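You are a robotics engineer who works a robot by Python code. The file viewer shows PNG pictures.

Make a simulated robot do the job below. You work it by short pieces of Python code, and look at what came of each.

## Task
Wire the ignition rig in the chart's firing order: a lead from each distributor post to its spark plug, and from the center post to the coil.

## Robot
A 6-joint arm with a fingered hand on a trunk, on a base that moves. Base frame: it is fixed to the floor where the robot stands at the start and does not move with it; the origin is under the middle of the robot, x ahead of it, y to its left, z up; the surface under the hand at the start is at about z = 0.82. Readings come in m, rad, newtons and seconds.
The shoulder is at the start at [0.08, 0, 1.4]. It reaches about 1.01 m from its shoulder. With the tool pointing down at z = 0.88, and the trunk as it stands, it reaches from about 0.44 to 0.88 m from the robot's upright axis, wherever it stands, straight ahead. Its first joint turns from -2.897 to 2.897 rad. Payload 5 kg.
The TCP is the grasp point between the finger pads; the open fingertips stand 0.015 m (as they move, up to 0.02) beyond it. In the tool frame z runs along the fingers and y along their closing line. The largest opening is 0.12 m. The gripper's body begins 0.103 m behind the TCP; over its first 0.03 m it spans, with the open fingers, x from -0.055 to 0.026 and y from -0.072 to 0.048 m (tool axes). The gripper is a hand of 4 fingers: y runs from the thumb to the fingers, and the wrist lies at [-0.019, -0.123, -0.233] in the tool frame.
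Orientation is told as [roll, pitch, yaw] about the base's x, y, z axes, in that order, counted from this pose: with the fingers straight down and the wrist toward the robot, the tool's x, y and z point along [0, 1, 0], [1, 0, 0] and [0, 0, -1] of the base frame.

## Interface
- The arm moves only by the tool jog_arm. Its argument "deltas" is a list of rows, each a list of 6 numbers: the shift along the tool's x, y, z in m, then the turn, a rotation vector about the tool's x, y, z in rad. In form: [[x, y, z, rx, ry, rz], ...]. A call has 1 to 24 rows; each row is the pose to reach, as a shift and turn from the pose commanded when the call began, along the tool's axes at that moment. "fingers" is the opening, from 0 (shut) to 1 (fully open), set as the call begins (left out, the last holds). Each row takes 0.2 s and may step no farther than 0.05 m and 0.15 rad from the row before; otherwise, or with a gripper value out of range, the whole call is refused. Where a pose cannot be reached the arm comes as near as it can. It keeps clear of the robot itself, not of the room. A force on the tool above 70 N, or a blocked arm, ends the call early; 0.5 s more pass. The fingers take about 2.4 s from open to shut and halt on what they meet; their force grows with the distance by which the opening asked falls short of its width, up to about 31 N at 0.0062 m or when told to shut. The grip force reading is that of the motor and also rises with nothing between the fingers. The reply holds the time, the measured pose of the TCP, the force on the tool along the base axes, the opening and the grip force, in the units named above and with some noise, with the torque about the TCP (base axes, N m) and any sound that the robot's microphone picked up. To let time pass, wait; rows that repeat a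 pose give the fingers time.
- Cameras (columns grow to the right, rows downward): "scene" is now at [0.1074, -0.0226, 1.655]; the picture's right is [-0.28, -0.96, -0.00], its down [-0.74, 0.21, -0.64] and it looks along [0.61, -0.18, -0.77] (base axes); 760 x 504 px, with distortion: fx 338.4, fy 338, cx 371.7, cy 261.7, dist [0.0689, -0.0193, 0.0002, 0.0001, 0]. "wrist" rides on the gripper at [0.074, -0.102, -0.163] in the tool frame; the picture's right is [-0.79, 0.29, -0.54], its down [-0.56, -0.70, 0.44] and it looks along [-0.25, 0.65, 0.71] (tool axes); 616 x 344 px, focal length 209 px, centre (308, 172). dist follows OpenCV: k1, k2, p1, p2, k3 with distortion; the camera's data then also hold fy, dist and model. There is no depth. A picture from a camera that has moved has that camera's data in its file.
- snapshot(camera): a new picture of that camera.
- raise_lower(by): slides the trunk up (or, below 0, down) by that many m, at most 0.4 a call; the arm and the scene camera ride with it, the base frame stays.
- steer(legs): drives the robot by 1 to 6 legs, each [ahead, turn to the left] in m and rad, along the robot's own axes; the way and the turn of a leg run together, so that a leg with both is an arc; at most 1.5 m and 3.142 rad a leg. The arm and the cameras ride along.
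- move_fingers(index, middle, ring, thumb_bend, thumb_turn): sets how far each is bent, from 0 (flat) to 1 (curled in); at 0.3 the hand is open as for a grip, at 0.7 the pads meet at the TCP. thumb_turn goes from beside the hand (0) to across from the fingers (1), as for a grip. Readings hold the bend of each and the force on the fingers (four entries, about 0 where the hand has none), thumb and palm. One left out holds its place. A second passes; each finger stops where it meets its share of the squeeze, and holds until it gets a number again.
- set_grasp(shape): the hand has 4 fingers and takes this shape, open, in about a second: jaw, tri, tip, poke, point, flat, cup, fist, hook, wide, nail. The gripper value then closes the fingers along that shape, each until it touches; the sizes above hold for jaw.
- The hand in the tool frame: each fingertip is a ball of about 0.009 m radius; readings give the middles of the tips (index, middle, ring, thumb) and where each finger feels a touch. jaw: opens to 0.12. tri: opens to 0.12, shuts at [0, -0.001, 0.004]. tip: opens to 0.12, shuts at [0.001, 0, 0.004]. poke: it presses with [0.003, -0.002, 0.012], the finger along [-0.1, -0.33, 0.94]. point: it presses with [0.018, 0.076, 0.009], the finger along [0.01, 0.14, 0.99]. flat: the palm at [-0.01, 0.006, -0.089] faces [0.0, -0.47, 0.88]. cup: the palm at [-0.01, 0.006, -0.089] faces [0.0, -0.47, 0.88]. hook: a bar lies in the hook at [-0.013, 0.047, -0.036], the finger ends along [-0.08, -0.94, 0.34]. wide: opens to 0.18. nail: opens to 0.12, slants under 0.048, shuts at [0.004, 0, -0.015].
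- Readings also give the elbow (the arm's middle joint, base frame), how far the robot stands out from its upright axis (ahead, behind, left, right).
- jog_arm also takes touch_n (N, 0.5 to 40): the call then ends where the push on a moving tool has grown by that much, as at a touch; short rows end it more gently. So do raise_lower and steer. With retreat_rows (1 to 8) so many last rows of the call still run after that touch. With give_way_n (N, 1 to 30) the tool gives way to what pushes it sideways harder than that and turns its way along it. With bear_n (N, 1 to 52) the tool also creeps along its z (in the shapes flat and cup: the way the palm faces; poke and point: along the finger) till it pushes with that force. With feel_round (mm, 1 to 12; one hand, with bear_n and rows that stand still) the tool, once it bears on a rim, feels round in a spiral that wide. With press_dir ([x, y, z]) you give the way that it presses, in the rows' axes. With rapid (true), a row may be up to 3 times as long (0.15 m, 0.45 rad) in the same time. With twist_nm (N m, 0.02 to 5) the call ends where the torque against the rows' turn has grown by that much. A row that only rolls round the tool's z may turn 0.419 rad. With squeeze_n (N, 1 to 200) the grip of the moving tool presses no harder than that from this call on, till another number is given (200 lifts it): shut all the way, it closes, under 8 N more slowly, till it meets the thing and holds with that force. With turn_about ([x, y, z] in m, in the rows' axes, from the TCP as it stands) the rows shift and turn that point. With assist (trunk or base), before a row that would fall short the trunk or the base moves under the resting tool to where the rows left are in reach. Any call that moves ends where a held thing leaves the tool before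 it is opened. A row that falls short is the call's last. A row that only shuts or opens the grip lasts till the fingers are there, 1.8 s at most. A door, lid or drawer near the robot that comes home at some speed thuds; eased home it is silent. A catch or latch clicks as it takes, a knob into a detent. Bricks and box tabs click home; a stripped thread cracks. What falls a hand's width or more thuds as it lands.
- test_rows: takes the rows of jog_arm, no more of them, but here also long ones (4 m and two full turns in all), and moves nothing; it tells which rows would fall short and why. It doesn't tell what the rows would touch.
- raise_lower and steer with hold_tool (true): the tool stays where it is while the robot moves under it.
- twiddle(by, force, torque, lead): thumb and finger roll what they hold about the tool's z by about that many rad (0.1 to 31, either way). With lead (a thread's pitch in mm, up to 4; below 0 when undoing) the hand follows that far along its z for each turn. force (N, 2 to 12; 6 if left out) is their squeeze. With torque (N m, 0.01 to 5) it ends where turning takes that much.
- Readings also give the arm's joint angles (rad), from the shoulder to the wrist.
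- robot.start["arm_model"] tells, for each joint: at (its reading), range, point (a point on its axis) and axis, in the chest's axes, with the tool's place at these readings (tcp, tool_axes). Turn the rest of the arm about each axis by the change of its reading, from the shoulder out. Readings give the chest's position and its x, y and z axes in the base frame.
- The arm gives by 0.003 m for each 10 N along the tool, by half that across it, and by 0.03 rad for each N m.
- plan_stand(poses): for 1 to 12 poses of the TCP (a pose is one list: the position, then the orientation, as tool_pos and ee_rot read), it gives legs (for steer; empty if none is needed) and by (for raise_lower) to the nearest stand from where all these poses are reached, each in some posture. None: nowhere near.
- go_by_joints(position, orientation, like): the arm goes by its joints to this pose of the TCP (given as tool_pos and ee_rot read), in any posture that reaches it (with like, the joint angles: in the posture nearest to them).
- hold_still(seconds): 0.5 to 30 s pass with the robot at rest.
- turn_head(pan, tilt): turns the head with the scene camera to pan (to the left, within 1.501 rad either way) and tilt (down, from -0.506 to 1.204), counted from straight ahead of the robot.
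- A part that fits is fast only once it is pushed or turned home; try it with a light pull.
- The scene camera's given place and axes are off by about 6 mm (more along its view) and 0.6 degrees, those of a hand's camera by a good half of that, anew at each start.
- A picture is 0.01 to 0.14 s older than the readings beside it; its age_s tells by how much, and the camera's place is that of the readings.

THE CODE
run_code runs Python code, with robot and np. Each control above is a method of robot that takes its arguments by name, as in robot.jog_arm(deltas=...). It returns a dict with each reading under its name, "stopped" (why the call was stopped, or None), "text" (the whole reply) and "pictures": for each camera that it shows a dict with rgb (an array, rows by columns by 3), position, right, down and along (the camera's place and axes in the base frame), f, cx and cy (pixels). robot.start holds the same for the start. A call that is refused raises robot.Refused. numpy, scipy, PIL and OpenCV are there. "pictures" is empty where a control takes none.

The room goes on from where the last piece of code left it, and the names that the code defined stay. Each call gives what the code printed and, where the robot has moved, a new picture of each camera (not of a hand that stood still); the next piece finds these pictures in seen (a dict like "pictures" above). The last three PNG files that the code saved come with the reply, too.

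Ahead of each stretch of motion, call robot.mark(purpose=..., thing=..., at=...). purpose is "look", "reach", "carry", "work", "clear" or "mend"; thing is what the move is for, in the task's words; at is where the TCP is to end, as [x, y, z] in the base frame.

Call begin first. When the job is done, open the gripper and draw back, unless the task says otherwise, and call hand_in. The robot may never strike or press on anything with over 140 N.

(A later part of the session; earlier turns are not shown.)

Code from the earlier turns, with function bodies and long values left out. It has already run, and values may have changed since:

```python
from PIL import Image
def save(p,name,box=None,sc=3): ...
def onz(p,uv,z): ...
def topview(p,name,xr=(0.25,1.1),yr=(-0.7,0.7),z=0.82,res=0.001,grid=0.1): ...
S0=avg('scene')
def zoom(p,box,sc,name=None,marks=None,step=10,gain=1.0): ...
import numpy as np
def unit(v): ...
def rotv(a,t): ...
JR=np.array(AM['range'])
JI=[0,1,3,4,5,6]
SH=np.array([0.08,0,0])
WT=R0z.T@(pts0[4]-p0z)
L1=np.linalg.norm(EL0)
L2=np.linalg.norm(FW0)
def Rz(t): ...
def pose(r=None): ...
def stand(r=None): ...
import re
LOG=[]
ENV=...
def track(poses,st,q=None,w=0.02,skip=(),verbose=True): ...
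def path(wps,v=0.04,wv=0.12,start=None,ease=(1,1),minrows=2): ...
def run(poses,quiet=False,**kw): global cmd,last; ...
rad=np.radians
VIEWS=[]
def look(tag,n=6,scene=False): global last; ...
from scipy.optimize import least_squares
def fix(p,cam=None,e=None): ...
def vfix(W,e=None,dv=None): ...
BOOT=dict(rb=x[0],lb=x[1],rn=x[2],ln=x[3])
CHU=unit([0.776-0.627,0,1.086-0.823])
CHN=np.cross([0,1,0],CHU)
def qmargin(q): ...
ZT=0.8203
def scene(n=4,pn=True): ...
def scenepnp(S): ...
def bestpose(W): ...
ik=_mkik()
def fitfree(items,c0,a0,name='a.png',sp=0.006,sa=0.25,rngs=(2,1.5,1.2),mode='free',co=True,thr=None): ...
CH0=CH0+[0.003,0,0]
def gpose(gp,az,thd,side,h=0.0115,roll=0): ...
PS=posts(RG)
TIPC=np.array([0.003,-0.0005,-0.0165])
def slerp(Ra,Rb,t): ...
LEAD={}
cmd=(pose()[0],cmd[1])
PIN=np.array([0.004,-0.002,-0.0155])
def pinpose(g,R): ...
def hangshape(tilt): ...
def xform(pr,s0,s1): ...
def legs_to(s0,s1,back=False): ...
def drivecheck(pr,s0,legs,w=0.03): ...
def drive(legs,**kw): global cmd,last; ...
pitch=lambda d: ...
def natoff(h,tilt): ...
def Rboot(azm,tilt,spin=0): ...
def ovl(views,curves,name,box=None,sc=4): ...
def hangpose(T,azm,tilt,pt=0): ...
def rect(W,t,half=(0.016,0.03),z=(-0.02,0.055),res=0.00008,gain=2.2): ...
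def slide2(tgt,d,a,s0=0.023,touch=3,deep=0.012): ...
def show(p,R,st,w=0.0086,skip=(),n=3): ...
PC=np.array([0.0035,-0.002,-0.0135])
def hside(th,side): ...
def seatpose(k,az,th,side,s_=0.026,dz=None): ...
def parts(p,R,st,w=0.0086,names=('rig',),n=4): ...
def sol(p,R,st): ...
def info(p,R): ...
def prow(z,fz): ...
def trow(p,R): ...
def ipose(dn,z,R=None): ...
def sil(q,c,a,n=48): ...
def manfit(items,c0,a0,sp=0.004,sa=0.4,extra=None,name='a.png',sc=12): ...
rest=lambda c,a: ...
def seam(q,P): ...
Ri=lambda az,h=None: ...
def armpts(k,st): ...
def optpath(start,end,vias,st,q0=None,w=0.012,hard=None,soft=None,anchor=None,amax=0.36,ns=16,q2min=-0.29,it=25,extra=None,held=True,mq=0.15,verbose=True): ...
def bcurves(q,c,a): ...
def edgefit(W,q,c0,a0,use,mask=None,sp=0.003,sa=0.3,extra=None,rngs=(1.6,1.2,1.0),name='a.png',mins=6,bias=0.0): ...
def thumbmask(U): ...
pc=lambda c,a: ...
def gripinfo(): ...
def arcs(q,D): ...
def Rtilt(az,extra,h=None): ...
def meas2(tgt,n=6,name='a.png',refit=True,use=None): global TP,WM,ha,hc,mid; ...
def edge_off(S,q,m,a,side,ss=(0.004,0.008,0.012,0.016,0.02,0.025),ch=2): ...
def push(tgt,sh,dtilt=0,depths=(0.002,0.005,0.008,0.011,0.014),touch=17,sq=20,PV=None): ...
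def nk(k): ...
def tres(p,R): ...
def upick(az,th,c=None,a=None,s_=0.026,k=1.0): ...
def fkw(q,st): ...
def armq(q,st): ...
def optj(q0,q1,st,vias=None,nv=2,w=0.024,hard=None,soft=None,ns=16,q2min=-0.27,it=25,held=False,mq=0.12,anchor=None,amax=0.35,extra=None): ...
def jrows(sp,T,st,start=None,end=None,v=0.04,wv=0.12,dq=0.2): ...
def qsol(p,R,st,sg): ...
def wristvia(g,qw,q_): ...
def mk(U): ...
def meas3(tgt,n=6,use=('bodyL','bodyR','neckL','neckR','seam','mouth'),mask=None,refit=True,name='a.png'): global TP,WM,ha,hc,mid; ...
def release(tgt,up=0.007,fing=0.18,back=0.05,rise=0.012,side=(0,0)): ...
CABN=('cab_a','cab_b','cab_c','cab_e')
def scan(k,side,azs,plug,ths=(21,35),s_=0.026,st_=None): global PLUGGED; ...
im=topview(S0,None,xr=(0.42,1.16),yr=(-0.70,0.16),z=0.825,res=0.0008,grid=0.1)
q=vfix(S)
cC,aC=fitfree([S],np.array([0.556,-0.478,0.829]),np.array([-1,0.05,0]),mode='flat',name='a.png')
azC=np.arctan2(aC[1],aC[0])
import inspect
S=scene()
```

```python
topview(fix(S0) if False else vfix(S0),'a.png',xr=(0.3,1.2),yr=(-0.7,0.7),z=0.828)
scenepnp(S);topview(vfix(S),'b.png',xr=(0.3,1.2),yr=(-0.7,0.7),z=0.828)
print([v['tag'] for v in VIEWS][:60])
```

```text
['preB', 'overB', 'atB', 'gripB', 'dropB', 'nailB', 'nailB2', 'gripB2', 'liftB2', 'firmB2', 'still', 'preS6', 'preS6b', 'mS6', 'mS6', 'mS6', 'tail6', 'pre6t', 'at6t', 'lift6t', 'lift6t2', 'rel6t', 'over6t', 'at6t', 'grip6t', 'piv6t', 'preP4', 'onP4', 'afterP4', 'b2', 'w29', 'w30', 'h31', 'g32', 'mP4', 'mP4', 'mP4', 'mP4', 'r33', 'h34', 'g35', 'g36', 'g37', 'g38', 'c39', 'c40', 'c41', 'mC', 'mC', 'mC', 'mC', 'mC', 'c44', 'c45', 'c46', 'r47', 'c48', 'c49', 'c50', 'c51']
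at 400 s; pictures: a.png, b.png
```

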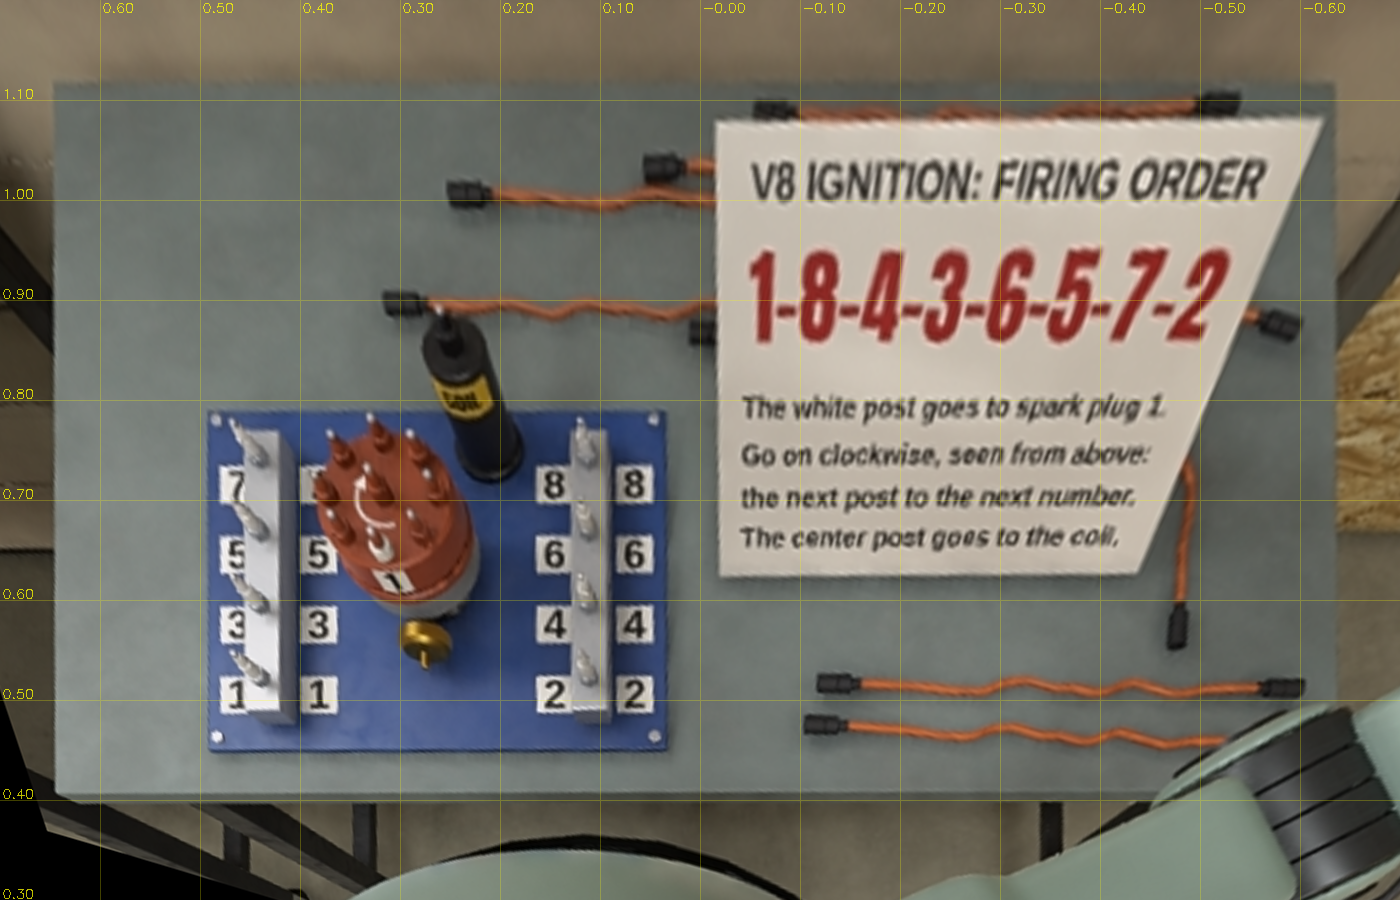

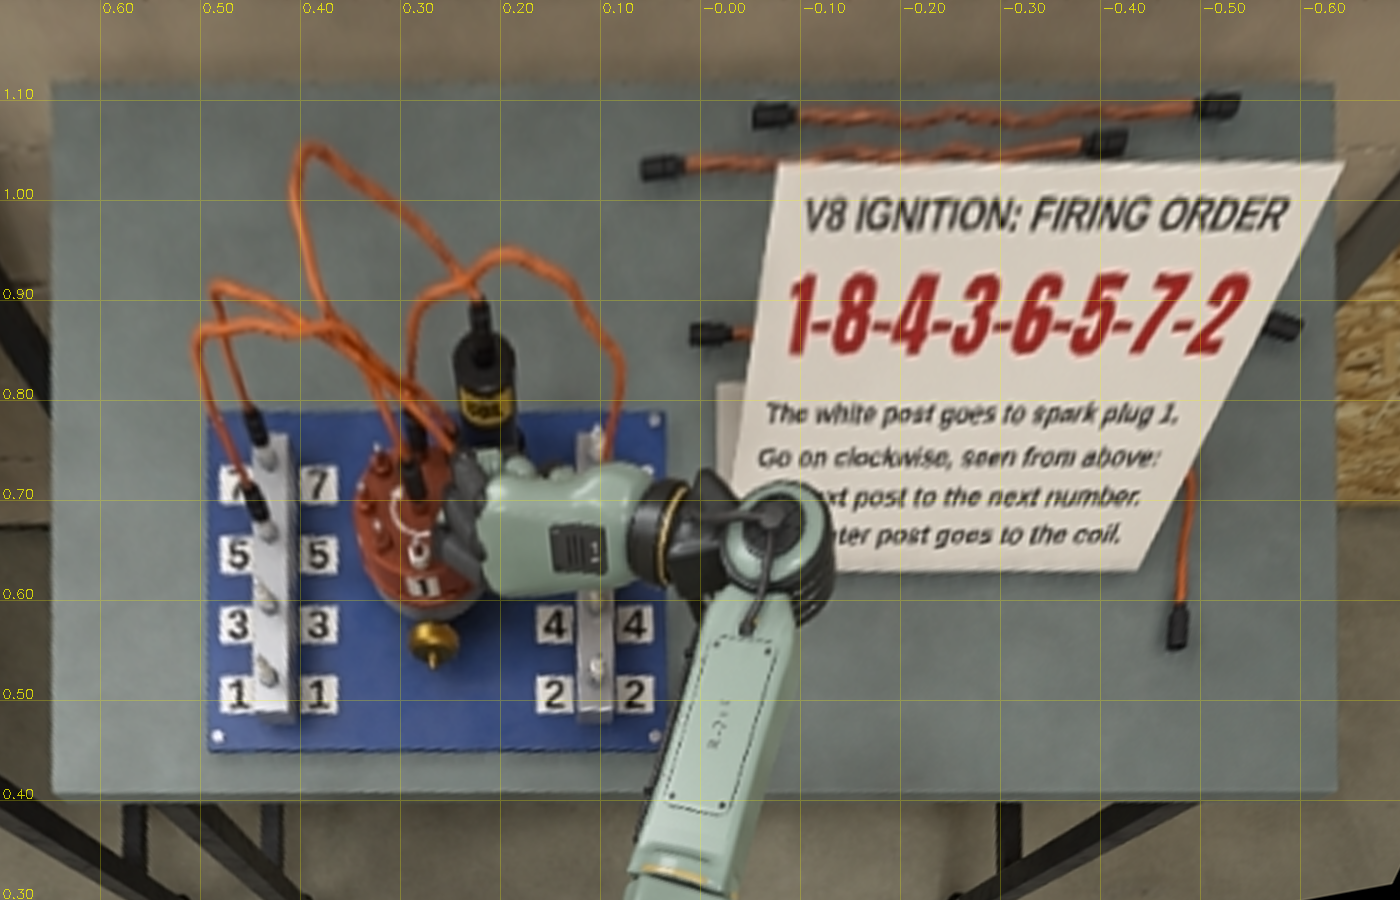

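```python
cC,aC=LEAD['C'];azC=np.arctan2(aC[1],aC[0])
print(SH,JR)
for st_ in [(0.2,-0.3,rad(-61),1.555),(0.17,-0.33,rad(-65),1.555),(0.15,-0.35,rad(-68),1.555),(0.2,-0.33,rad(-62),1.555),(0.17,-0.25,rad(-61),1.555),(0.17,-0.33,rad(-65),1.5)]:
    for th in (21,):
        pg,Rg=gpose(cC-aC*0.026,azC,th,-1,h=0.0105)
        print(np.round(st_,2),th);show(pg,Rg,st_,w=0.024);show(pg+[0,0,0.1],Rg,st_,w=0.024)
for st_ in [(-0.056,0.154,rad(-61),1.555),(-0.056,0.154,rad(-25),1.555),(0.035,0.111,rad(-25),1.555),(0.0,0.05,rad(-61),1.555),(0.1,0.15,rad(-61),1.555)]:
    print(np.round(st_,2))
    for az in(-80,-70,-60,-50):
        p,R=seatpose('P3',az,21,-1);print(az,end='');show(p,R,st_);
print([ (az,parts(*seatpose('P3',az,21,-1),stand(),names=('rig','cab_a','cab_c','cab_e','cab_b'))) for az in(-90,-80,-70,-60,-50,-40)])
```

```text
[0.08 0.   0.  ] [[-2.8623  2.8623]
 [-1.1519  2.1642]
 [ 0.      0.    ]
 [ 0.0349  2.5656]
 [-2.8623  2.8623]
 [-2.0071  2.0071]
 [-3.002   3.002 ]]
[ 0.2  -0.3  -1.06  1.56] 21
   [ 0.576 -0.477  0.814] [-0.55  0.39  0.78  0.46 -1.74 -1.92] m0.26 | [-0.55  0.39  0.78 -2.68  1.74  1.22] m0.18 [(-0.0043, 'chart', 'palm'), (0.0044, 'table', 'thumb'), (0.0065, 'foot', 'curl')]
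   [ 0.576 -0.477  0.914] [-0.55  0.28  1.26  0.52 -2.07 -1.74] m-0.06 | [-0.55  0.28  1.26 -2.62  2.07  1.41] m-0.06 [(0.0398, 'chart', 'palm'), (0.1041, 'foot', 'itip'), (0.1044, 'table', 'thumb')]
[ 0.17 -0.33 -1.13  1.56] 21
   [ 0.576 -0.477  0.814] [-0.71  0.46  0.65  0.5  -1.66 -1.87] m0.34 | [-0.71  0.46  0.65 -2.64  1.66  1.27] m0.22 [(-0.0043, 'chart', 'palm'), (0.0044, 'table', 'thumb'), (0.0065, 'foot', 'curl')]
   [ 0.576 -0.477  0.914] [-0.71  0.33  1.19  0.56 -2.01 -1.66] m0.00 | [-0.71  0.33  1.19 -2.59  2.01  1.48] m0.00 [(0.0398, 'chart', 'palm'), (0.1041, 'foot', 'itip'), (0.1044, 'table', 'thumb')]
[ 0.15 -0.35 -1.19  1.56] 21
   [ 0.576 -0.477  0.814] [-0.82  0.54  0.52  0.53 -1.58 -1.85] m0.42 | [-0.82  0.54  0.52 -2.61  1.58  1.29] m0.25 [(-0.0043, 'chart', 'palm'), (0.0044, 'table', 'thumb'), (0.0065, 'foot', 'curl')]
   [ 0.576 -0.477  0.914] [-0.82  0.37  1.12  0.58 -1.96 -1.62] m0.05 | [-0.82  0.37  1.12 -2.57  1.96  1.52] m0.05 [(0.0398, 'chart', 'palm'), (0.1041, 'foot', 'itip'), (0.1044, 'table', 'thumb')]
[ 0.2  -0.33 -1.08  1.56] 21
   [ 0.576 -0.477  0.814] [-0.63  0.34  0.86  0.49 -1.75 -1.86] m0.26 | [-0.63  0.34  0.86 -2.65  1.75  1.28] m0.21 [(-0.0043, 'chart', 'palm'), (0.0044, 'table', 'thumb'), (0.0065, 'foot', 'curl')]
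   [ 0.576 -0.477  0.914] [-0.63  0.25  1.31  0.55 -2.06 -1.67] m-0.05 | [-0.63  0.25  1.31 -2.59  2.06  1.47] m-0.05 [(0.0398, 'chart', 'palm'), (0.1041, 'foot', 'itip'), (0.1044, 'table', 'thumb')]
[ 0.17 -0.25 -1.06  1.56] 21
  no ik
   [ 0.576 -0.477  0.914] [-0.5   0.44  1.02  0.47 -2.02 -1.83] m-0.02 | [-0.5   0.44  1.02 -2.67  2.02  1.31] m-0.02 [(0.0398, 'chart', 'palm'), (0.1041, 'foot', 'itip'), (0.1044, 'table', 'thumb')]
[ 0.17 -0.33 -1.13  1.5 ] 21
   [ 0.576 -0.477  0.814] [-0.71  0.36  1.    0.52 -1.87 -1.75] m0.13 | [-0.71  0.36  1.   -2.62  1.87  1.39] m0.13 [(-0.0043, 'chart', 'palm'), (0.0044, 'table', 'thumb'), (0.0065, 'foot', 'curl')]
   [ 0.576 -0.477  0.914] [-0.71  0.32  1.37  0.61 -2.15 -1.56] m-0.14 | [-0.71  0.32  1.37 -2.54  2.15  1.58] m-0.14 [(0.0398, 'chart', 'palm'), (0.1041, 'foot', 'itip'), (0.1044, 'table', 'thumb')]
[-0.06  0.15 -1.06  1.56]
-80  no ik
-70  no ik
-60   [0.652 0.285 0.992] [-1.68  0.54  0.74 -1.42 -0.94  0.37] m0.71 | [-1.68  0.54  0.74  1.73  0.94 -2.77] m0.23 [(0.0027, 'rig', 'thumb'), (0.0061, 'cab_e', 'palm'), (0.0131, 'cab_a', 'thumb')]
-50   [0.654 0.287 0.992] [-1.64  0.41  0.96 -1.35 -0.75  0.2 ] m0.68 | [-1.64  0.41  0.96  1.79  0.75 -2.94] m0.06 [(-0.0042, 'rig', 'thumb'), (0.0079, 'cab_a', 'thumb'), (0.0141, 'cab_e', 'palm')]
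[-0.06  0.15 -0.44  1.56]
-80   [0.648 0.283 0.992] [-1.07  0.72  0.41 -1.39 -1.26  0.61] m0.38 | [-1.07  0.72  0.41  1.75  1.26 -2.54] m0.38 [(-0.0058, 'cab_e', 'palm'), (0.007, 'rig', 'itip'), (0.0216, 'cab_c', 'palm')]
-70   [0.65  0.284 0.992] [-1.06  0.5   0.82 -1.37 -1.12  0.37] m0.77 | [-1.06  0.5   0.82  1.78  1.12 -2.77] m0.23 [(-0.0013, 'cab_e', 'palm'), (0.007, 'rig', 'itip'), (0.019, 'cab_a', 'thumb')]
-60   [0.652 0.285 0.992] [-1.03  0.37  1.04 -1.33 -0.94  0.23] m0.64 | [-1.03  0.37  1.04  1.81  0.94 -2.92] m0.09 [(0.0027, 'rig', 'thumb'), (0.0061, 'cab_e', 'palm'), (0.0131, 'cab_a', 'thumb')]
-50   [0.654 0.287 0.992] [-0.98  0.27  1.19 -1.27 -0.74  0.08] m0.54 | [-0.98  0.27  1.19  1.87  0.74 -3.06] m-0.06 [(-0.0042, 'rig', 'thumb'), (0.0079, 'cab_a', 'thumb'), (0.0141, 'cab_e', 'palm')]
[ 0.04  0.11 -0.44  1.56]
-80   [0.648 0.283 0.992] [-1.23  0.49  0.83 -1.3  -1.45  0.45] m0.56 | [-1.23  0.49  0.83  1.84  1.45 -2.69] m0.31 [(-0.0058, 'cab_e', 'palm'), (0.007, 'rig', 'itip'), (0.0216, 'cab_c', 'palm')]
-70   [0.65  0.284 0.992] [-1.23  0.35  1.05 -1.31 -1.3   0.32] m0.62 | [-1.23  0.35  1.05  1.83  1.3  -2.82] m0.18 [(-0.0013, 'cab_e', 'palm'), (0.007, 'rig', 'itip'), (0.019, 'cab_a', 'thumb')]
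-60   [0.652 0.285 0.992] [-1.22  0.24  1.23 -1.3  -1.14  0.21] m0.51 | [-1.22  0.24  1.23  1.84  1.14 -2.93] m0.07 [(0.0027, 'rig', 'thumb'), (0.0061, 'cab_e', 'palm'), (0.0131, 'cab_a', 'thumb')]
-50   [0.654 0.287 0.992] [-1.18  0.14  1.36 -1.26 -0.95  0.1 ] m0.41 | [-1.18  0.14  1.36  1.88  0.95 -3.04] m-0.04 [(-0.0042, 'rig', 'thumb'), (0.0079, 'cab_a', 'thumb'), (0.0141, 'cab_e', 'palm')]
[ 0.    0.05 -1.06  1.56]
-80  no ik
-70  no ik
-60   [0.652 0.285 0.992] [-1.88  0.69  0.46 -1.44 -1.11  0.55] m0.43 | [-1.88  0.69  0.46  1.7   1.11 -2.59] m0.41 [(0.0027, 'rig', 'thumb'), (0.0061, 'cab_e', 'palm'), (0.0131, 'cab_a', 'thumb')]
-50   [0.654 0.287 0.992] [-1.85  0.5   0.83 -1.39 -0.95  0.33] m0.77 | [-1.85  0.5   0.83  1.75  0.95 -2.81] m0.19 [(-0.0042, 'rig', 'thumb'), (0.0079, 'cab_a', 'thumb'), (0.0141, 'cab_e', 'palm')]
[ 0.1   0.15 -1.06  1.56]
-80   [0.648 0.283 0.992] [-1.9   0.41  0.97 -1.29 -1.5   0.41] m0.51 | [-1.9   0.41  0.97  1.85  1.5  -2.73] m0.27 [(-0.0058, 'cab_e', 'palm'), (0.007, 'rig', 'itip'), (0.0216, 'cab_c', 'palm')]
-70   [0.65  0.284 0.992] [-1.9   0.28  1.16 -1.3  -1.35  0.3 ] m0.55 | [-1.9   0.28  1.16  1.84  1.35 -2.85] m0.16 [(-0.0013, 'cab_e', 'palm'), (0.007, 'rig', 'itip'), (0.019, 'cab_a', 'thumb')]
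-60   [0.652 0.285 0.992] [-1.89  0.17  1.31 -1.29 -1.19  0.2 ] m0.44 | [-1.89  0.17  1.31  1.85  1.19 -2.94] m0.06 [(0.0027, 'rig', 'thumb'), (0.0061, 'cab_e', 'palm'), (0.0131, 'cab_a', 'thumb')]
-50   [0.654 0.287 0.992] [-1.86  0.07  1.44 -1.26 -0.99  0.1 ] m0.34 | [-1.86  0.07  1.44  1.88  0.99 -3.04] m-0.04 [(-0.0042, 'rig', 'thumb'), (0.0079, 'cab_a', 'thumb'), (0.0141, 'cab_e', 'palm')]
[(-90, [('cab_e:palm', -7), ('rig:thumb', 6), ('rig:itip', 7), ('rig:ttip', 7)]), (-80, [('cab_e:palm', -6), ('rig:itip', 7), ('rig:ttip', 7), ('rig:thumb', 7)]), (-70, [('cab_e:palm', -1), ('rig:itip', 7), ('rig:ttip', 7), ('cab_e:curl', 8)]), (-60, [('rig:thumb', 3), ('cab_e:palm', 6), ('rig:itip', 7), ('rig:ttip', 7)]), (-50, [('rig:thumb', -4), ('rig:itip', 7), ('rig:ttip', 7), ('cab_a:thumb', 8)]), (-40, [('rig:thumb', -11), ('cab_a:thumb', 4), ('rig:itip', 7), ('rig:ttip', 7)])]
at 400 s; pictures: none, as the robot has not moved
```

```python
st_=(0.15,-0.35,rad(-68),1.555)
for th in (5,10,15,21):
    for roll in(-1.5,0,4,8,-6):
        for dy in (0,):
            pg,Rg=gpose(cC-aC*0.026,azC+rad(dy),th,-1,h=0.0105,roll=rad(roll))
            kk=ik(pg,Rg,st_,False)
            print(th,roll,dy,[round(qmargin(x[0]),2) for x in kk],parts(pg,Rg,st_,0.024,('chart','foot'),2),np.round(pg+Rg@WT,3))
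for th in (5,10,15,21):
  print(th,[ (az,parts(*seatpose('P3',az,th,-1),stand(),names=('rig','cab_a','cab_c','cab_e','cab_b'),n=2)) for az in(-80,-70,-60)])
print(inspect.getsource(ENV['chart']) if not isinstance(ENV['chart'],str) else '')
```

```text
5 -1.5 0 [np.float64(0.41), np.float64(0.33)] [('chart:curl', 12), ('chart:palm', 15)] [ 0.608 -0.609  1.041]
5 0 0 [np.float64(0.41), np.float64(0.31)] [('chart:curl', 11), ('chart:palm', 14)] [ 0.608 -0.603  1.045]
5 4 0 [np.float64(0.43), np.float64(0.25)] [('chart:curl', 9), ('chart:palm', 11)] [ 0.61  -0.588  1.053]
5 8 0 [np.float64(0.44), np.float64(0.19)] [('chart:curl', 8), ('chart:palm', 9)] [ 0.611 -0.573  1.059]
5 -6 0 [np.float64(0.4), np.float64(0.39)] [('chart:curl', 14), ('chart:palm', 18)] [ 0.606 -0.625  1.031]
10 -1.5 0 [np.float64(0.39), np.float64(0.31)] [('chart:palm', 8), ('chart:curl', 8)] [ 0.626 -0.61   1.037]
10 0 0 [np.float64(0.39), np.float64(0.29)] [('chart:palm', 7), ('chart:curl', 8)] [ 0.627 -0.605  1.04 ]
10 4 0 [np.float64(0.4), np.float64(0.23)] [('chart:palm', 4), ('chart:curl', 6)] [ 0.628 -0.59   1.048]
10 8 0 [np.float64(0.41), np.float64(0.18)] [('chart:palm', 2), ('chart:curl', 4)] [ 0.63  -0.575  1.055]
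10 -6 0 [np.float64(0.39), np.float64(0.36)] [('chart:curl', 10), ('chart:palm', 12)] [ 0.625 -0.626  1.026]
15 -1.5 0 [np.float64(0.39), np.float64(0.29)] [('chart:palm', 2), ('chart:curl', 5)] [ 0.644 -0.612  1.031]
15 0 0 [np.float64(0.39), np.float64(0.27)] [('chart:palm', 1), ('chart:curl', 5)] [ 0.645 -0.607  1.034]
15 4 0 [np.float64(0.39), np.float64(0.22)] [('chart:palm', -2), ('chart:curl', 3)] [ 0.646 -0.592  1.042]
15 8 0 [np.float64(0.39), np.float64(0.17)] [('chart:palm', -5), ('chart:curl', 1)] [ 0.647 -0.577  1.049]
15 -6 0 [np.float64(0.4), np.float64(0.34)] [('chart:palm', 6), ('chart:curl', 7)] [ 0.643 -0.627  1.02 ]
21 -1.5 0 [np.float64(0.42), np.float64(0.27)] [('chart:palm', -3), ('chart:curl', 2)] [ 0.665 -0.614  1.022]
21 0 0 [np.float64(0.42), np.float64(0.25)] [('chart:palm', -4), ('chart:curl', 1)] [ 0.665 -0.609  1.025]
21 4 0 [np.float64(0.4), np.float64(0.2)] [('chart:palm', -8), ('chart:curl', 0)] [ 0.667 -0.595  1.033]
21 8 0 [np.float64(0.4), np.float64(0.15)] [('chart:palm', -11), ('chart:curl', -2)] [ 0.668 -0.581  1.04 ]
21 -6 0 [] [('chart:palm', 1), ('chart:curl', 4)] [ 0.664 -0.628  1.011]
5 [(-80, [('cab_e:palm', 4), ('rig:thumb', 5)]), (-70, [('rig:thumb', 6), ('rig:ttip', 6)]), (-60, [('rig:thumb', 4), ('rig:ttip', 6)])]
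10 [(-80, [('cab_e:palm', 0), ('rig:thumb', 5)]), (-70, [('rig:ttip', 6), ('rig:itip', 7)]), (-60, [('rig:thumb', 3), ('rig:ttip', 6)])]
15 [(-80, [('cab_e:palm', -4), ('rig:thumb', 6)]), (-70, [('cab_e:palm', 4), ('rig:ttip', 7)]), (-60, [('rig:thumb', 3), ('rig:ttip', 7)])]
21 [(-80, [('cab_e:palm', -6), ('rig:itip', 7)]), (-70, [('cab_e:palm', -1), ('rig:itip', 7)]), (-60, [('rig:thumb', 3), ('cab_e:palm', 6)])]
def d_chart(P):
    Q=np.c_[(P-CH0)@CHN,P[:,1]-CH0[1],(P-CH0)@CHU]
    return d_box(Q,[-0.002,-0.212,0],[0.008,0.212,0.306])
at 400 s; pictures: none, as the robot has not moved
```

```python
q=vfix(S)
for uv in [(1117/2,972/2),(597/2,866/2)]: print(onz(q,uv,0.0))
zoom(S,(500,400,740,504),5,'a.png',gain=1.3)
print(L1,L2,robot.start['stands out'] if 'stands out' in robot.start else None)
print(sorted(set(re.findall(r'stands out: \[([0-9.]+)',' '.join(LOG))))[:5] if 're' in globals() else '')
pg,Rg=gpose(cC-aC*0.026,azC,8,-1,h=0.0105,roll=rad(-4))
for x,y in [(0.15,-0.28),(0.12,-0.28),(0.15,-0.24),(0.18,-0.24),(0.12,-0.32),(0.18,-0.28),(0.1,-0.25)]:
    hd=np.arctan2(y-0.154,x+0.056)
    for zt in(1.555,1.52):
        st_=(x,y,hd,zt);rel_=Rz(hd).T@[0.44-x,-0.59-y,0]
        print((x,y,round(np.degrees(hd)),zt),'leg',np.round(rel_[:2],2),sol(pg,Rg,st_),'||',sol(pg+[0,0,0.04],Rg,st_).split('|')[-1])
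```

```text
[ 0.4427 -0.5974  0.    ]
[0.4436 0.5933 0.    ]
0.4088357738750365 0.34219539739745186 [0.58, 0.296, 0.338, 0.599]
['0.348', '0.353', '0.362', '0.377', '0.38']
(0.15, -0.28, -65, 1.555) leg [0.4  0.13] [-0.58  0.46  0.69  0.57 -1.62 -2.1 ] m0.39 | [-0.58  0.46  0.69 -2.57  1.62  1.05] m0.29 ||  [-0.58  0.38  0.94 -2.56  1.77  1.14] m0.24
(0.15, -0.28, -65, 1.52) leg [0.4  0.13] [-0.58  0.39  0.92  0.58 -1.75 -2.01] m0.25 | [-0.58  0.39  0.92 -2.56  1.75  1.13] m0.25 ||  [-0.58  0.35  1.1  -2.54  1.88  1.22] m0.13
(0.12, -0.28, -68, 1.555) leg [0.41 0.18] [-0.67  0.64  0.34  0.59 -1.47 -2.16] m0.31 | [-0.67  0.64  0.34 -2.55  1.47  0.98] m0.31 ||  [-0.67  0.49  0.77 -2.55  1.69  1.13] m0.31
(0.12, -0.28, -68, 1.52) leg [0.41 0.18] [-0.67  0.5   0.73  0.59 -1.67 -2.02] m0.33 | [-0.67  0.5   0.73 -2.55  1.67  1.12] m0.31 ||  [-0.67  0.44  0.96 -2.54  1.81  1.21] m0.20
(0.15, -0.24, -62, 1.555) leg [0.44 0.09] [-0.47  0.57  0.49  0.54 -1.58 -2.2 ] m0.43 | [-0.47  0.57  0.49 -2.61  1.58  0.94] m0.26 ||  [-0.47  0.46  0.82 -2.59  1.77  1.06] m0.24
(0.15, -0.24, -62, 1.52) leg [0.44 0.09] [-0.47  0.47  0.79  0.55 -1.75 -2.09] m0.26 | [-0.47  0.47  0.79 -2.6   1.75  1.05] m0.26 ||  [-0.47  0.42  1.   -2.58  1.88  1.13] m0.12
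(0.18, -0.24, -59, 1.555) leg [0.43 0.04] [-0.37  0.43  0.73  0.52 -1.69 -2.18] m0.32 | [-0.37  0.43  0.73 -2.62  1.69  0.97] m0.24 ||  [-0.37  0.37  0.97 -2.61  1.84  1.05] m0.17
(0.18, -0.24, -59, 1.52) leg [0.43 0.04] [-0.37  0.37  0.95  0.53 -1.82 -2.1 ] m0.19 | [-0.37  0.37  0.95 -2.61  1.82  1.04] m0.19 ||  [-0.37  0.33  1.13 -2.59  1.94  1.12] m0.06
(0.12, -0.32, -70, 1.555) leg [0.36 0.21] [-0.77  0.51  0.59  0.62 -1.53 -2.04] m0.48 | [-0.77  0.51  0.59 -2.53  1.53  1.1 ] m0.34 ||  [-0.77  0.42  0.88 -2.52  1.69  1.21] m0.32
(0.12, -0.32, -70, 1.52) leg [0.36 0.21] [-0.77  0.43  0.85  0.62 -1.67 -1.94] m0.33 | [-0.77  0.43  0.85 -2.52  1.67  1.2 ] m0.33 ||  [-0.77  0.39  1.05 -2.51  1.8   1.29] m0.21
(0.18, -0.28, -61, 1.555) leg [0.4  0.08] [-0.48  0.35  0.87  0.56 -1.7  -2.09] m0.31 | [-0.48  0.35  0.87 -2.59  1.7   1.05] m0.28 ||  [-0.48  0.3   1.08 -2.57  1.83  1.14] m0.18
(0.18, -0.28, -61, 1.52) leg [0.4  0.08] [-0.48  0.3   1.06  0.57 -1.82 -2.02] m0.19 | [-0.48  0.3   1.06 -2.57  1.82  1.13] m0.19 ||  [-0.48  0.27  1.22 -2.55  1.93  1.2 ] m0.08
(0.1, -0.25, -69, 1.555) leg [0.44 0.19]  ||  [-0.66  0.68  0.41 -2.57  1.57  1.02] m0.29
(0.1, -0.25, -69, 1.52) leg [0.44 0.19] [-0.66  0.73  0.29  0.57 -1.51 -2.16] m0.26 | [-0.66  0.73  0.29 -2.57  1.51  0.98] m0.26 ||  [-0.66  0.57  0.74 -2.56  1.75  1.14] m0.26
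at 400 s; pictures: a.png
```

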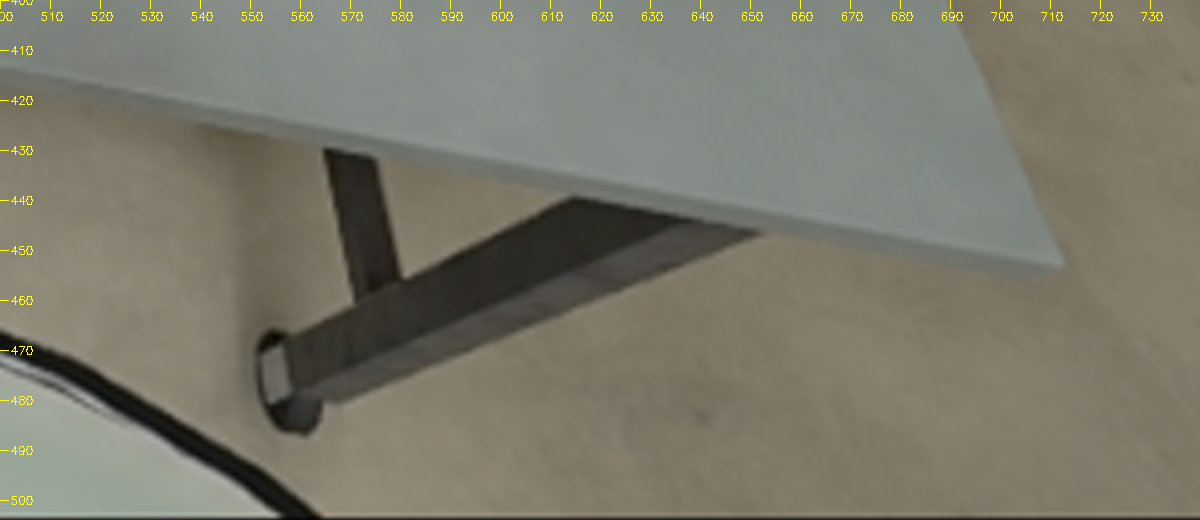

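```python
def legend(s0,legs):
    x,y,h,z=s0
    for L,T in legs:
        for i in range(20): h+=T/40;x+=L/20*np.cos(h);y+=L/20*np.sin(h);h+=T/40
    return np.array([x,y,h,z])
st=stand()
o=least_squares(lambda v:legend(st,[[0.06,v[0]],[v[1],0]])[:2]-[0.15,-0.245],[-0.7,0.4]).x
legsC=[[0.06,float(o[0])],[float(o[1]),0.0]];stR=legend(st,legsC);print(legsC,stR)
pg,Rg=gpose(cC-aC*0.026,azC,8,-1,h=0.0105,roll=rad(-4))
hov=(pg+[-0.025,-0.005,0.075],rotv(np.array([0,-1.,0]),rad(6))@Rg)
print(sol(*hov,stR));trav=xform(hov,stR,st);print(trav[0],sol(*trav,st))
via=(np.array([0.50,0.205,1.01]),slerp(cmd[1],trav[1],0.35))
rows=path([via,trav],v=0.035);track(rows,st,w=0.024)
drivecheck(trav,st,legsC)
```

```text
[[0.06, -0.7025285100764009], [0.3924932012987684, 0.0]] [ 0.15   -0.245  -1.1408  1.5544]
[-0.47  0.3   1.19  0.61 -1.9  -2.06] m0.10 | [-0.47  0.3   1.19 -2.54  1.9   1.08] m0.10
[0.4063 0.2348 0.8891] [-0.47  0.3   1.19  0.61 -1.9  -2.06] m0.10 | [-0.47  0.3   1.19 -2.54  1.9   1.08] m0.10
rows 12 joint margin 0.09 (9, 5) max dq 0.11 end q [-0.47  0.3   0.    1.19 -2.54  1.9   1.08] 
 clear [(0.059, 'cab_e', 'itip', 0), (0.0596, 'rig', 'ttip', 0), (0.072, 'board', 'thumb', 11), (0.075, 'cab_a', 'itip', 0), (0.0766, 'table', 'thumb', 11), (0.0867, 'cab_c', 'itip', 0)]
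drive end [ 0.15  -0.245 -1.141  1.554] tcp [ 0.555 -0.481  0.889] [(0.037, 'rig', 'curl'), (0.0697, 'board', 'thumb'), (0.075, 'chart', 'curl'), (0.0763, 'table', 'thumb')]
at 400 s; pictures: none, as the robot has not moved
```

```python
hov=(pg+[-0.035,-0.005,0.085],rotv(np.array([0,-1.,0]),rad(10))@Rg)
trav=xform(hov,stR,st);via=(np.array([0.50,0.205,1.01]),slerp(cmd[1],trav[1],0.35))
rows=path([via,trav],v=0.035);k=track(rows,st,w=0.024);drivecheck(trav,st,legsC)
if k['margin']>0.06:
    robot.mark(purpose="reach",thing="lead for plug 3",at=list(map(float,hov[0])))
    run(rows,fingers=0.22)
    drive(legsC)
    S=scene();W=look('preC',4)
    save(W,'a.png',sc=2);save(S,'b.png',sc=2)
```

```text
rows 11 joint margin 0.08 (9, 5) max dq 0.09 end q [-0.44  0.24  0.    1.31 -2.5   1.93  1.05] 
 clear [(0.0596, 'cab_e', 'itip', 0), (0.0598, 'rig', 'ttip', 0), (0.0754, 'cab_a', 'itip', 0), (0.0835, 'board', 'thumb', 10), (0.0861, 'table', 'thumb', 10), (0.0873, 'cab_c', 'itip', 0)]
drive end [ 0.15  -0.245 -1.141  1.554] tcp [ 0.545 -0.481  0.899] [(0.0537, 'rig', 'curl'), (0.0802, 'board', 'thumb'), (0.0859, 'table', 'thumb'), (0.0927, 'chart', 'curl')]
t 402.5 stop None pos [0.3986 0.229  0.9009] err [-0.   0.6  1.8] [ 0.002 -0.003 -0.001] F [-0.4, 0.2, 0.0] w 0.025 gf 0.1
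   {"joints allow a turn about the tool's z of": [1.745, -0.175]}
stand [ 0.1596 -0.2407 -1.1112  1.5554] None
t 407.7 stop None pos [ 0.5601 -0.465   0.8987] err [-0.7 -0.2 -1.4] [ 0.001 -0.005  0.001] F [0.3, 0.6, -1.6] w 0.025 gf 0.0
at 408 s; pictures: scene, wrist, a.png, b.png
```

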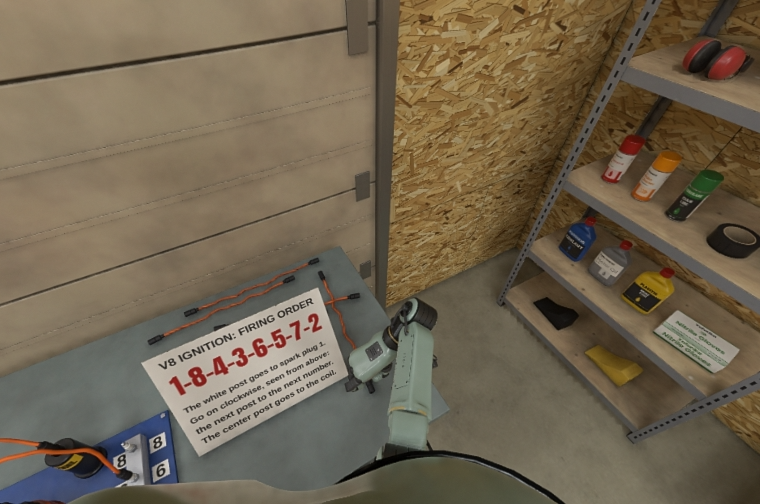

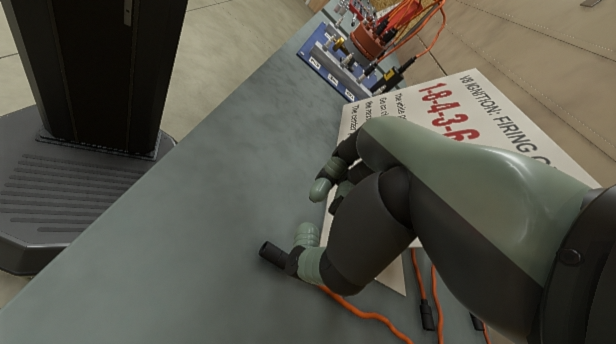

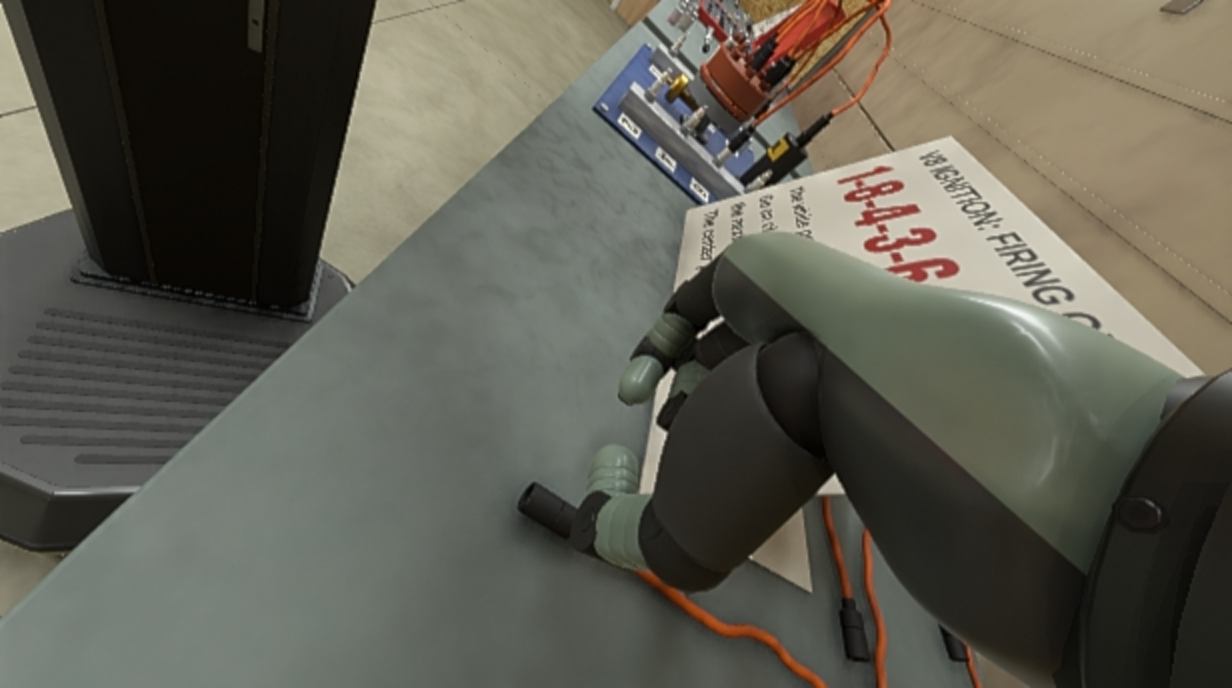

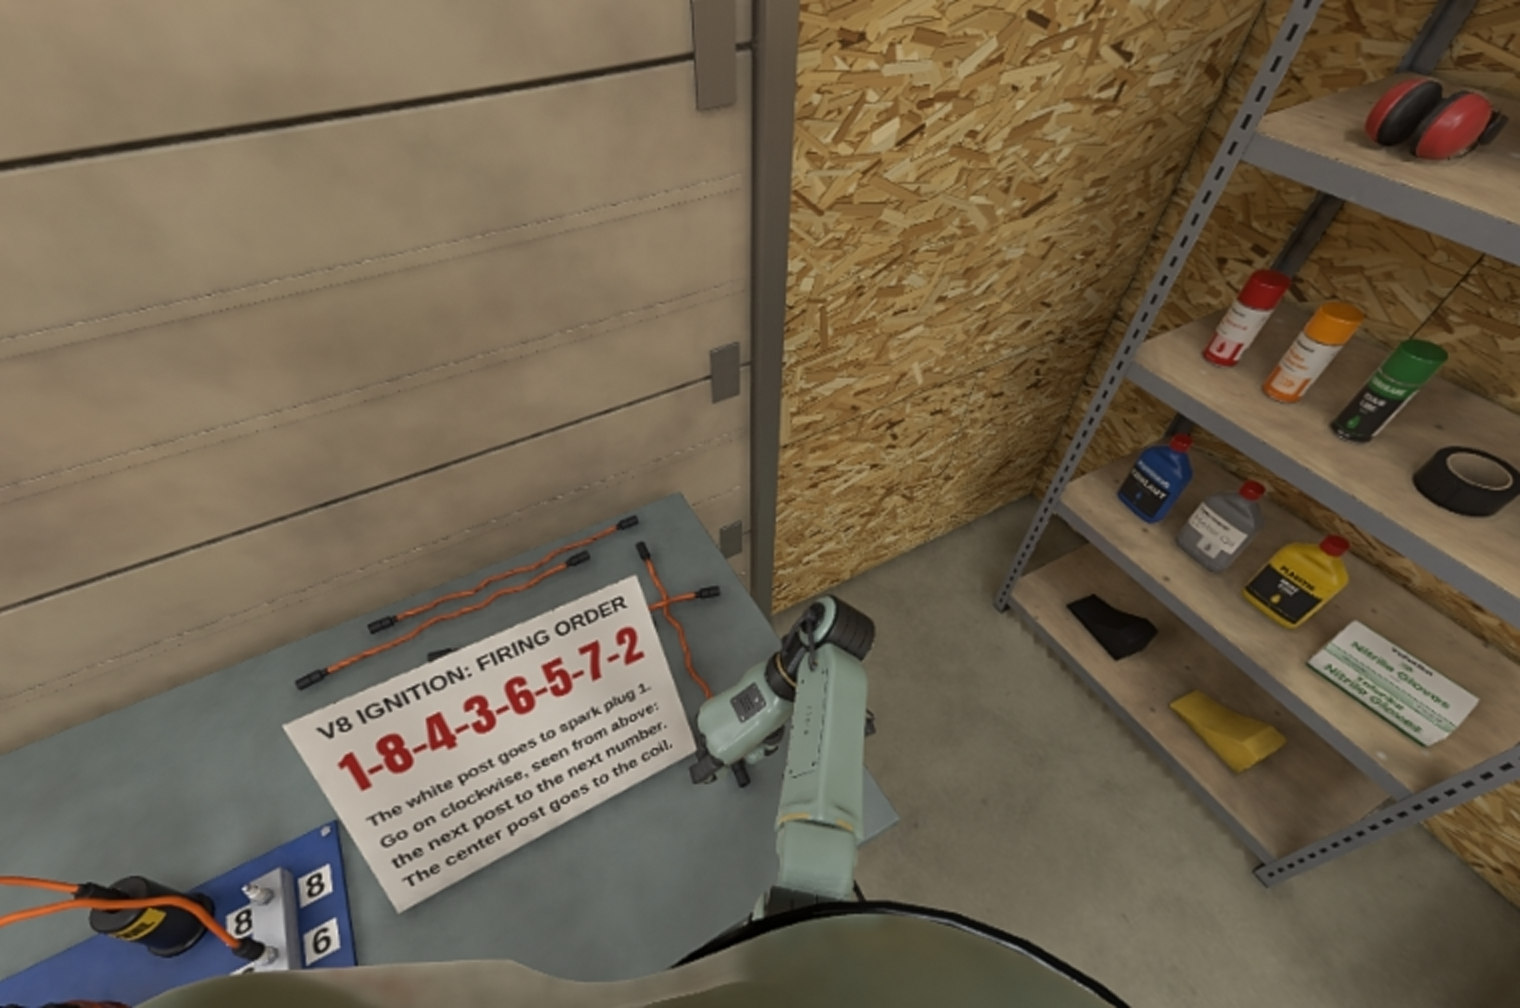

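```python
st=stand();ZS=ZT
TP,n=bestpose(W);print(n,np.round((TP[0]-cmd[0])*1000,1),np.round(W['dv'],4))
q=vfix(W);print(onz(q,(263,249),0.829),onz(q,(286,260),0.829))
c,a=fitfree([W],cC,aC,mode='flat')
print('foot corner',onz(q,(405.5,295),ZT+0.003),'chart left-bottom',onz(q,(343,105),ZT+0.003))
qs=vfix(S);print('scene chart corners',onz(qs,(697/2,749/2),ZT+0.003),onz(qs,(398/2,913/2),ZT+0.003),onz(qs,(636/2,575/2),1.086),'boot',onz(qs,(744/2,785/2),0.829),CH0,CHU,CHN)
zoom(S,(280,240,400,400),7,'b.png',gain=1.3)
```

```text
230 [-0.1 -0.9 -0.8] [-0.      0.0017 -0.0006  0.0022 -0.0001  0.0004]
[ 0.5543 -0.4807  0.829 ] [ 0.5856 -0.48    0.829 ]
boot mouth [ 0.5578 -0.4853  0.829 ] axis [-0.9977  0.0678  0.    ] az 176.1 el 0.0 sd [0.2 1.8 6. ] [ 5.2 14.3] n [11] rms 0.25
foot corner [ 0.8216 -0.4395  0.8233] chart left-bottom [ 0.6327 -0.0153  0.8233]
scene chart corners [ 0.6343 -0.4394  0.8233] [ 0.6319 -0.0184  0.8233] [ 0.7805 -0.4385  1.086 ] boot [ 0.5528 -0.4745  0.829 ] [ 0.627 -0.232  0.822] [0.4929 0.     0.8701] [ 0.8701  0.     -0.4929]
at 408 s; pictures: a.png, b.png
```

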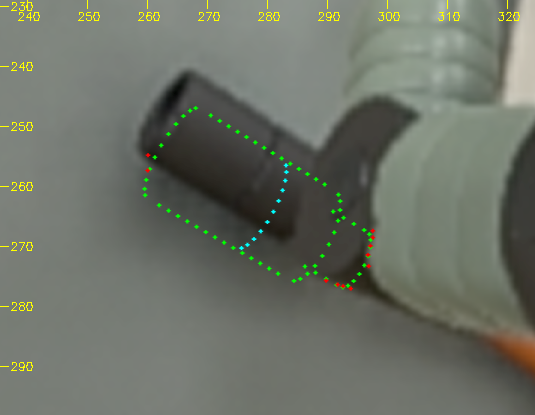

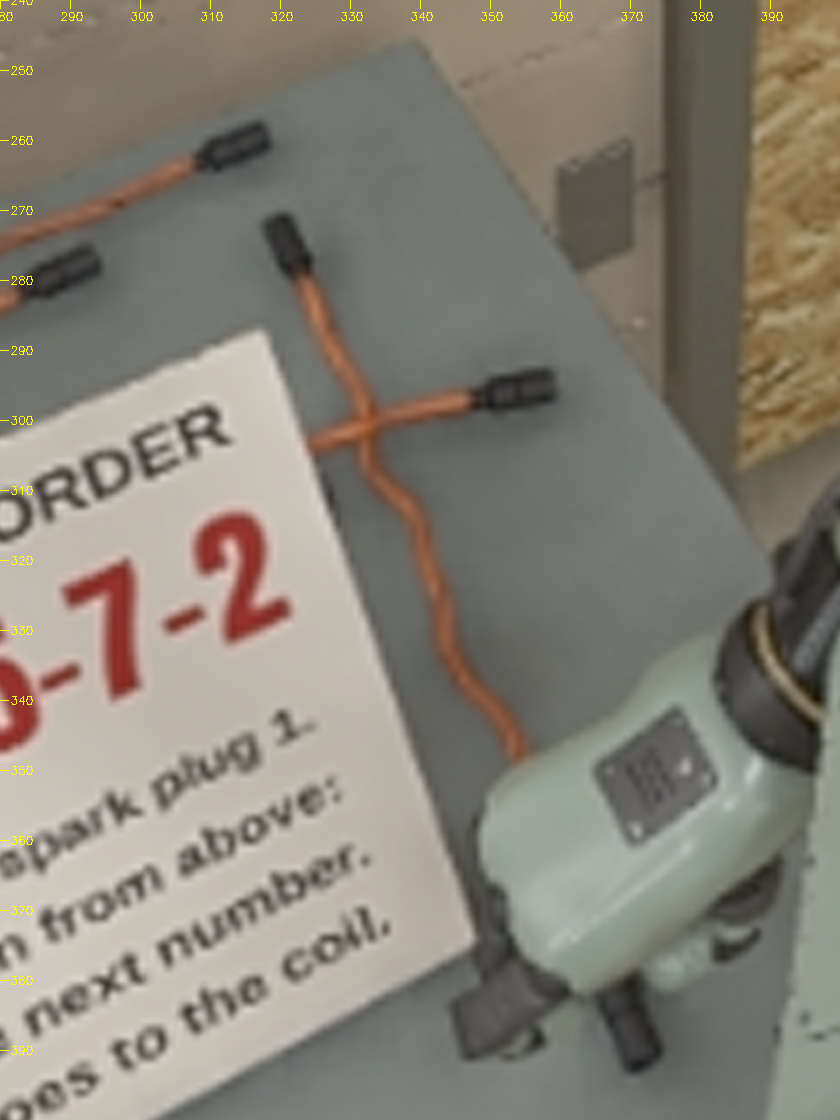

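```python
c,a=fitfree([W],[0.5545,-0.479,0.829],[-1,0.05,0],mode='flat',co=False,rngs=(3,2,1.5,1.2))
c2,a2=fitfree([W,S],c,a,mode='flat',co=False,name='b.png')
```

```text
boot mouth [ 0.5535 -0.4792  0.829 ] axis [-0.9957  0.0925  0.    ] az 174.7 el 0.0 sd [0.1 0.1 6. ] [ 0.5 14.3] n [42] rms 0.09
boot mouth [ 0.5535 -0.4791  0.829 ] axis [-0.9953  0.0968  0.    ] az 174.4 el 0.0 sd [0.1 0.1 6. ] [ 0.4 14.3] n [42, 48] rms 0.25
at 408 s; pictures: a.png, b.png
```

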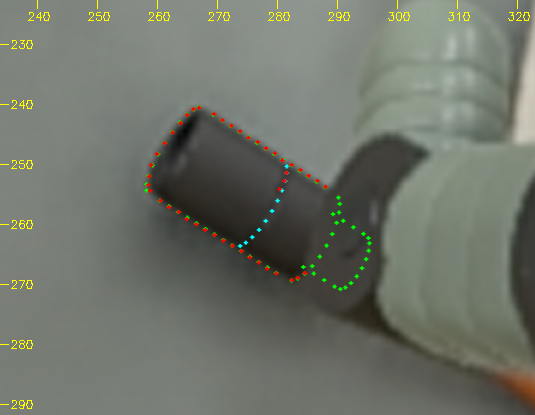

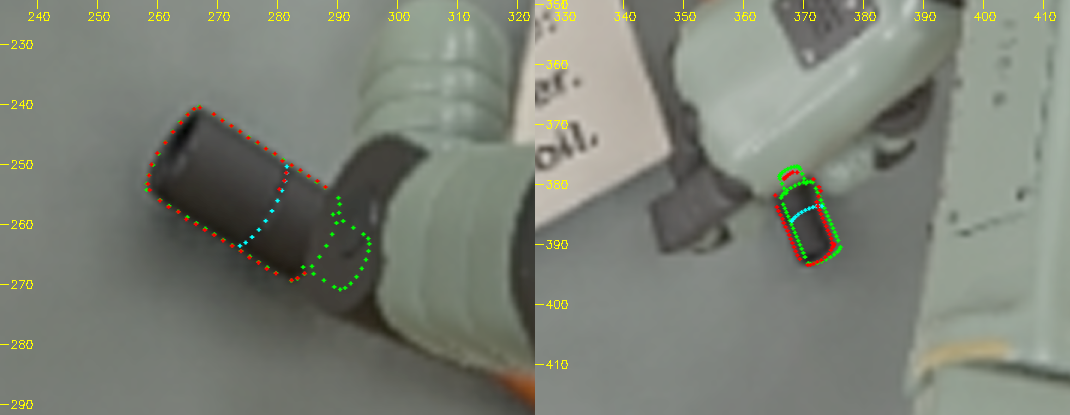

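```python
c,a=np.array([0.5535,-0.4792,0.829]),unit([-0.9957,0.0925,0]);azC=np.arctan2(a[1],a[0])
CH0=np.array([0.631,-0.228,0.822])
thC=14
pg,Rg=gpose(c-a*0.026,azC,thC,-1,h=0.0105,roll=rad(-1.5));show(pg,Rg,st,w=0.024);print(parts(pg,Rg,st,0.025,('chart','foot')))
off=TP[0]-cmd[0]
rows=path([(pg-off+[-0.004,0,0.04],slerp(cmd[1],Rg,0.75)),(pg-off+[0,0,0.02],Rg)],v=0.025);k=track(rows,st,w=0.025)
if k and k['margin']>0.05:
    run(rows);W=look('hovC',4);TP,n=bestpose(W);print(n,np.round((TP[0]-cmd[0])*1000,1));save(W,'b.png',sc=2)
    c1,a1=fitfree([W],c,a,mode='flat',co=False)
```

```text
no ik
[('chart:palm', 11), ('chart:curl', 13), ('foot:curl', 14), ('foot:index', 39)]
rows 5 joint margin 0.19 (4, 4) max dq 0.22 end q [-0.52  0.55  0.    0.6  -2.67  1.69  1.07] 
 clear [(0.0183, 'chart', 'palm', 4), (0.0244, 'table', 'thumb', 4), (0.0334, 'foot', 'curl', 4), (0.4535, 'board', 'index', 4), (0.4765, 'door', 'wrist', 4), (0.5029, 'rig', 'index', 0)]
t 409.2 stop None pos [ 0.5774 -0.4791  0.8348] err [-1.1  0.5 -0.1] [ 0.004 -0.004  0.002] F [0.2, -0.1, 0.0] w 0.025 gf 0.1
   {"joints allow a turn about the tool's z of": [1.396, -0.175]}
138 [ 1.2  1.6 -0.3]
boot mouth [ 0.5546 -0.4766  0.829 ] axis [-0.9964  0.0852  0.    ] az 175.1 el 0.0 sd [0.1 0.1 6. ] [ 0.3 14.3] n [47] rms 0.16
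at 409 s; pictures: scene, wrist, b.png, a.png
```

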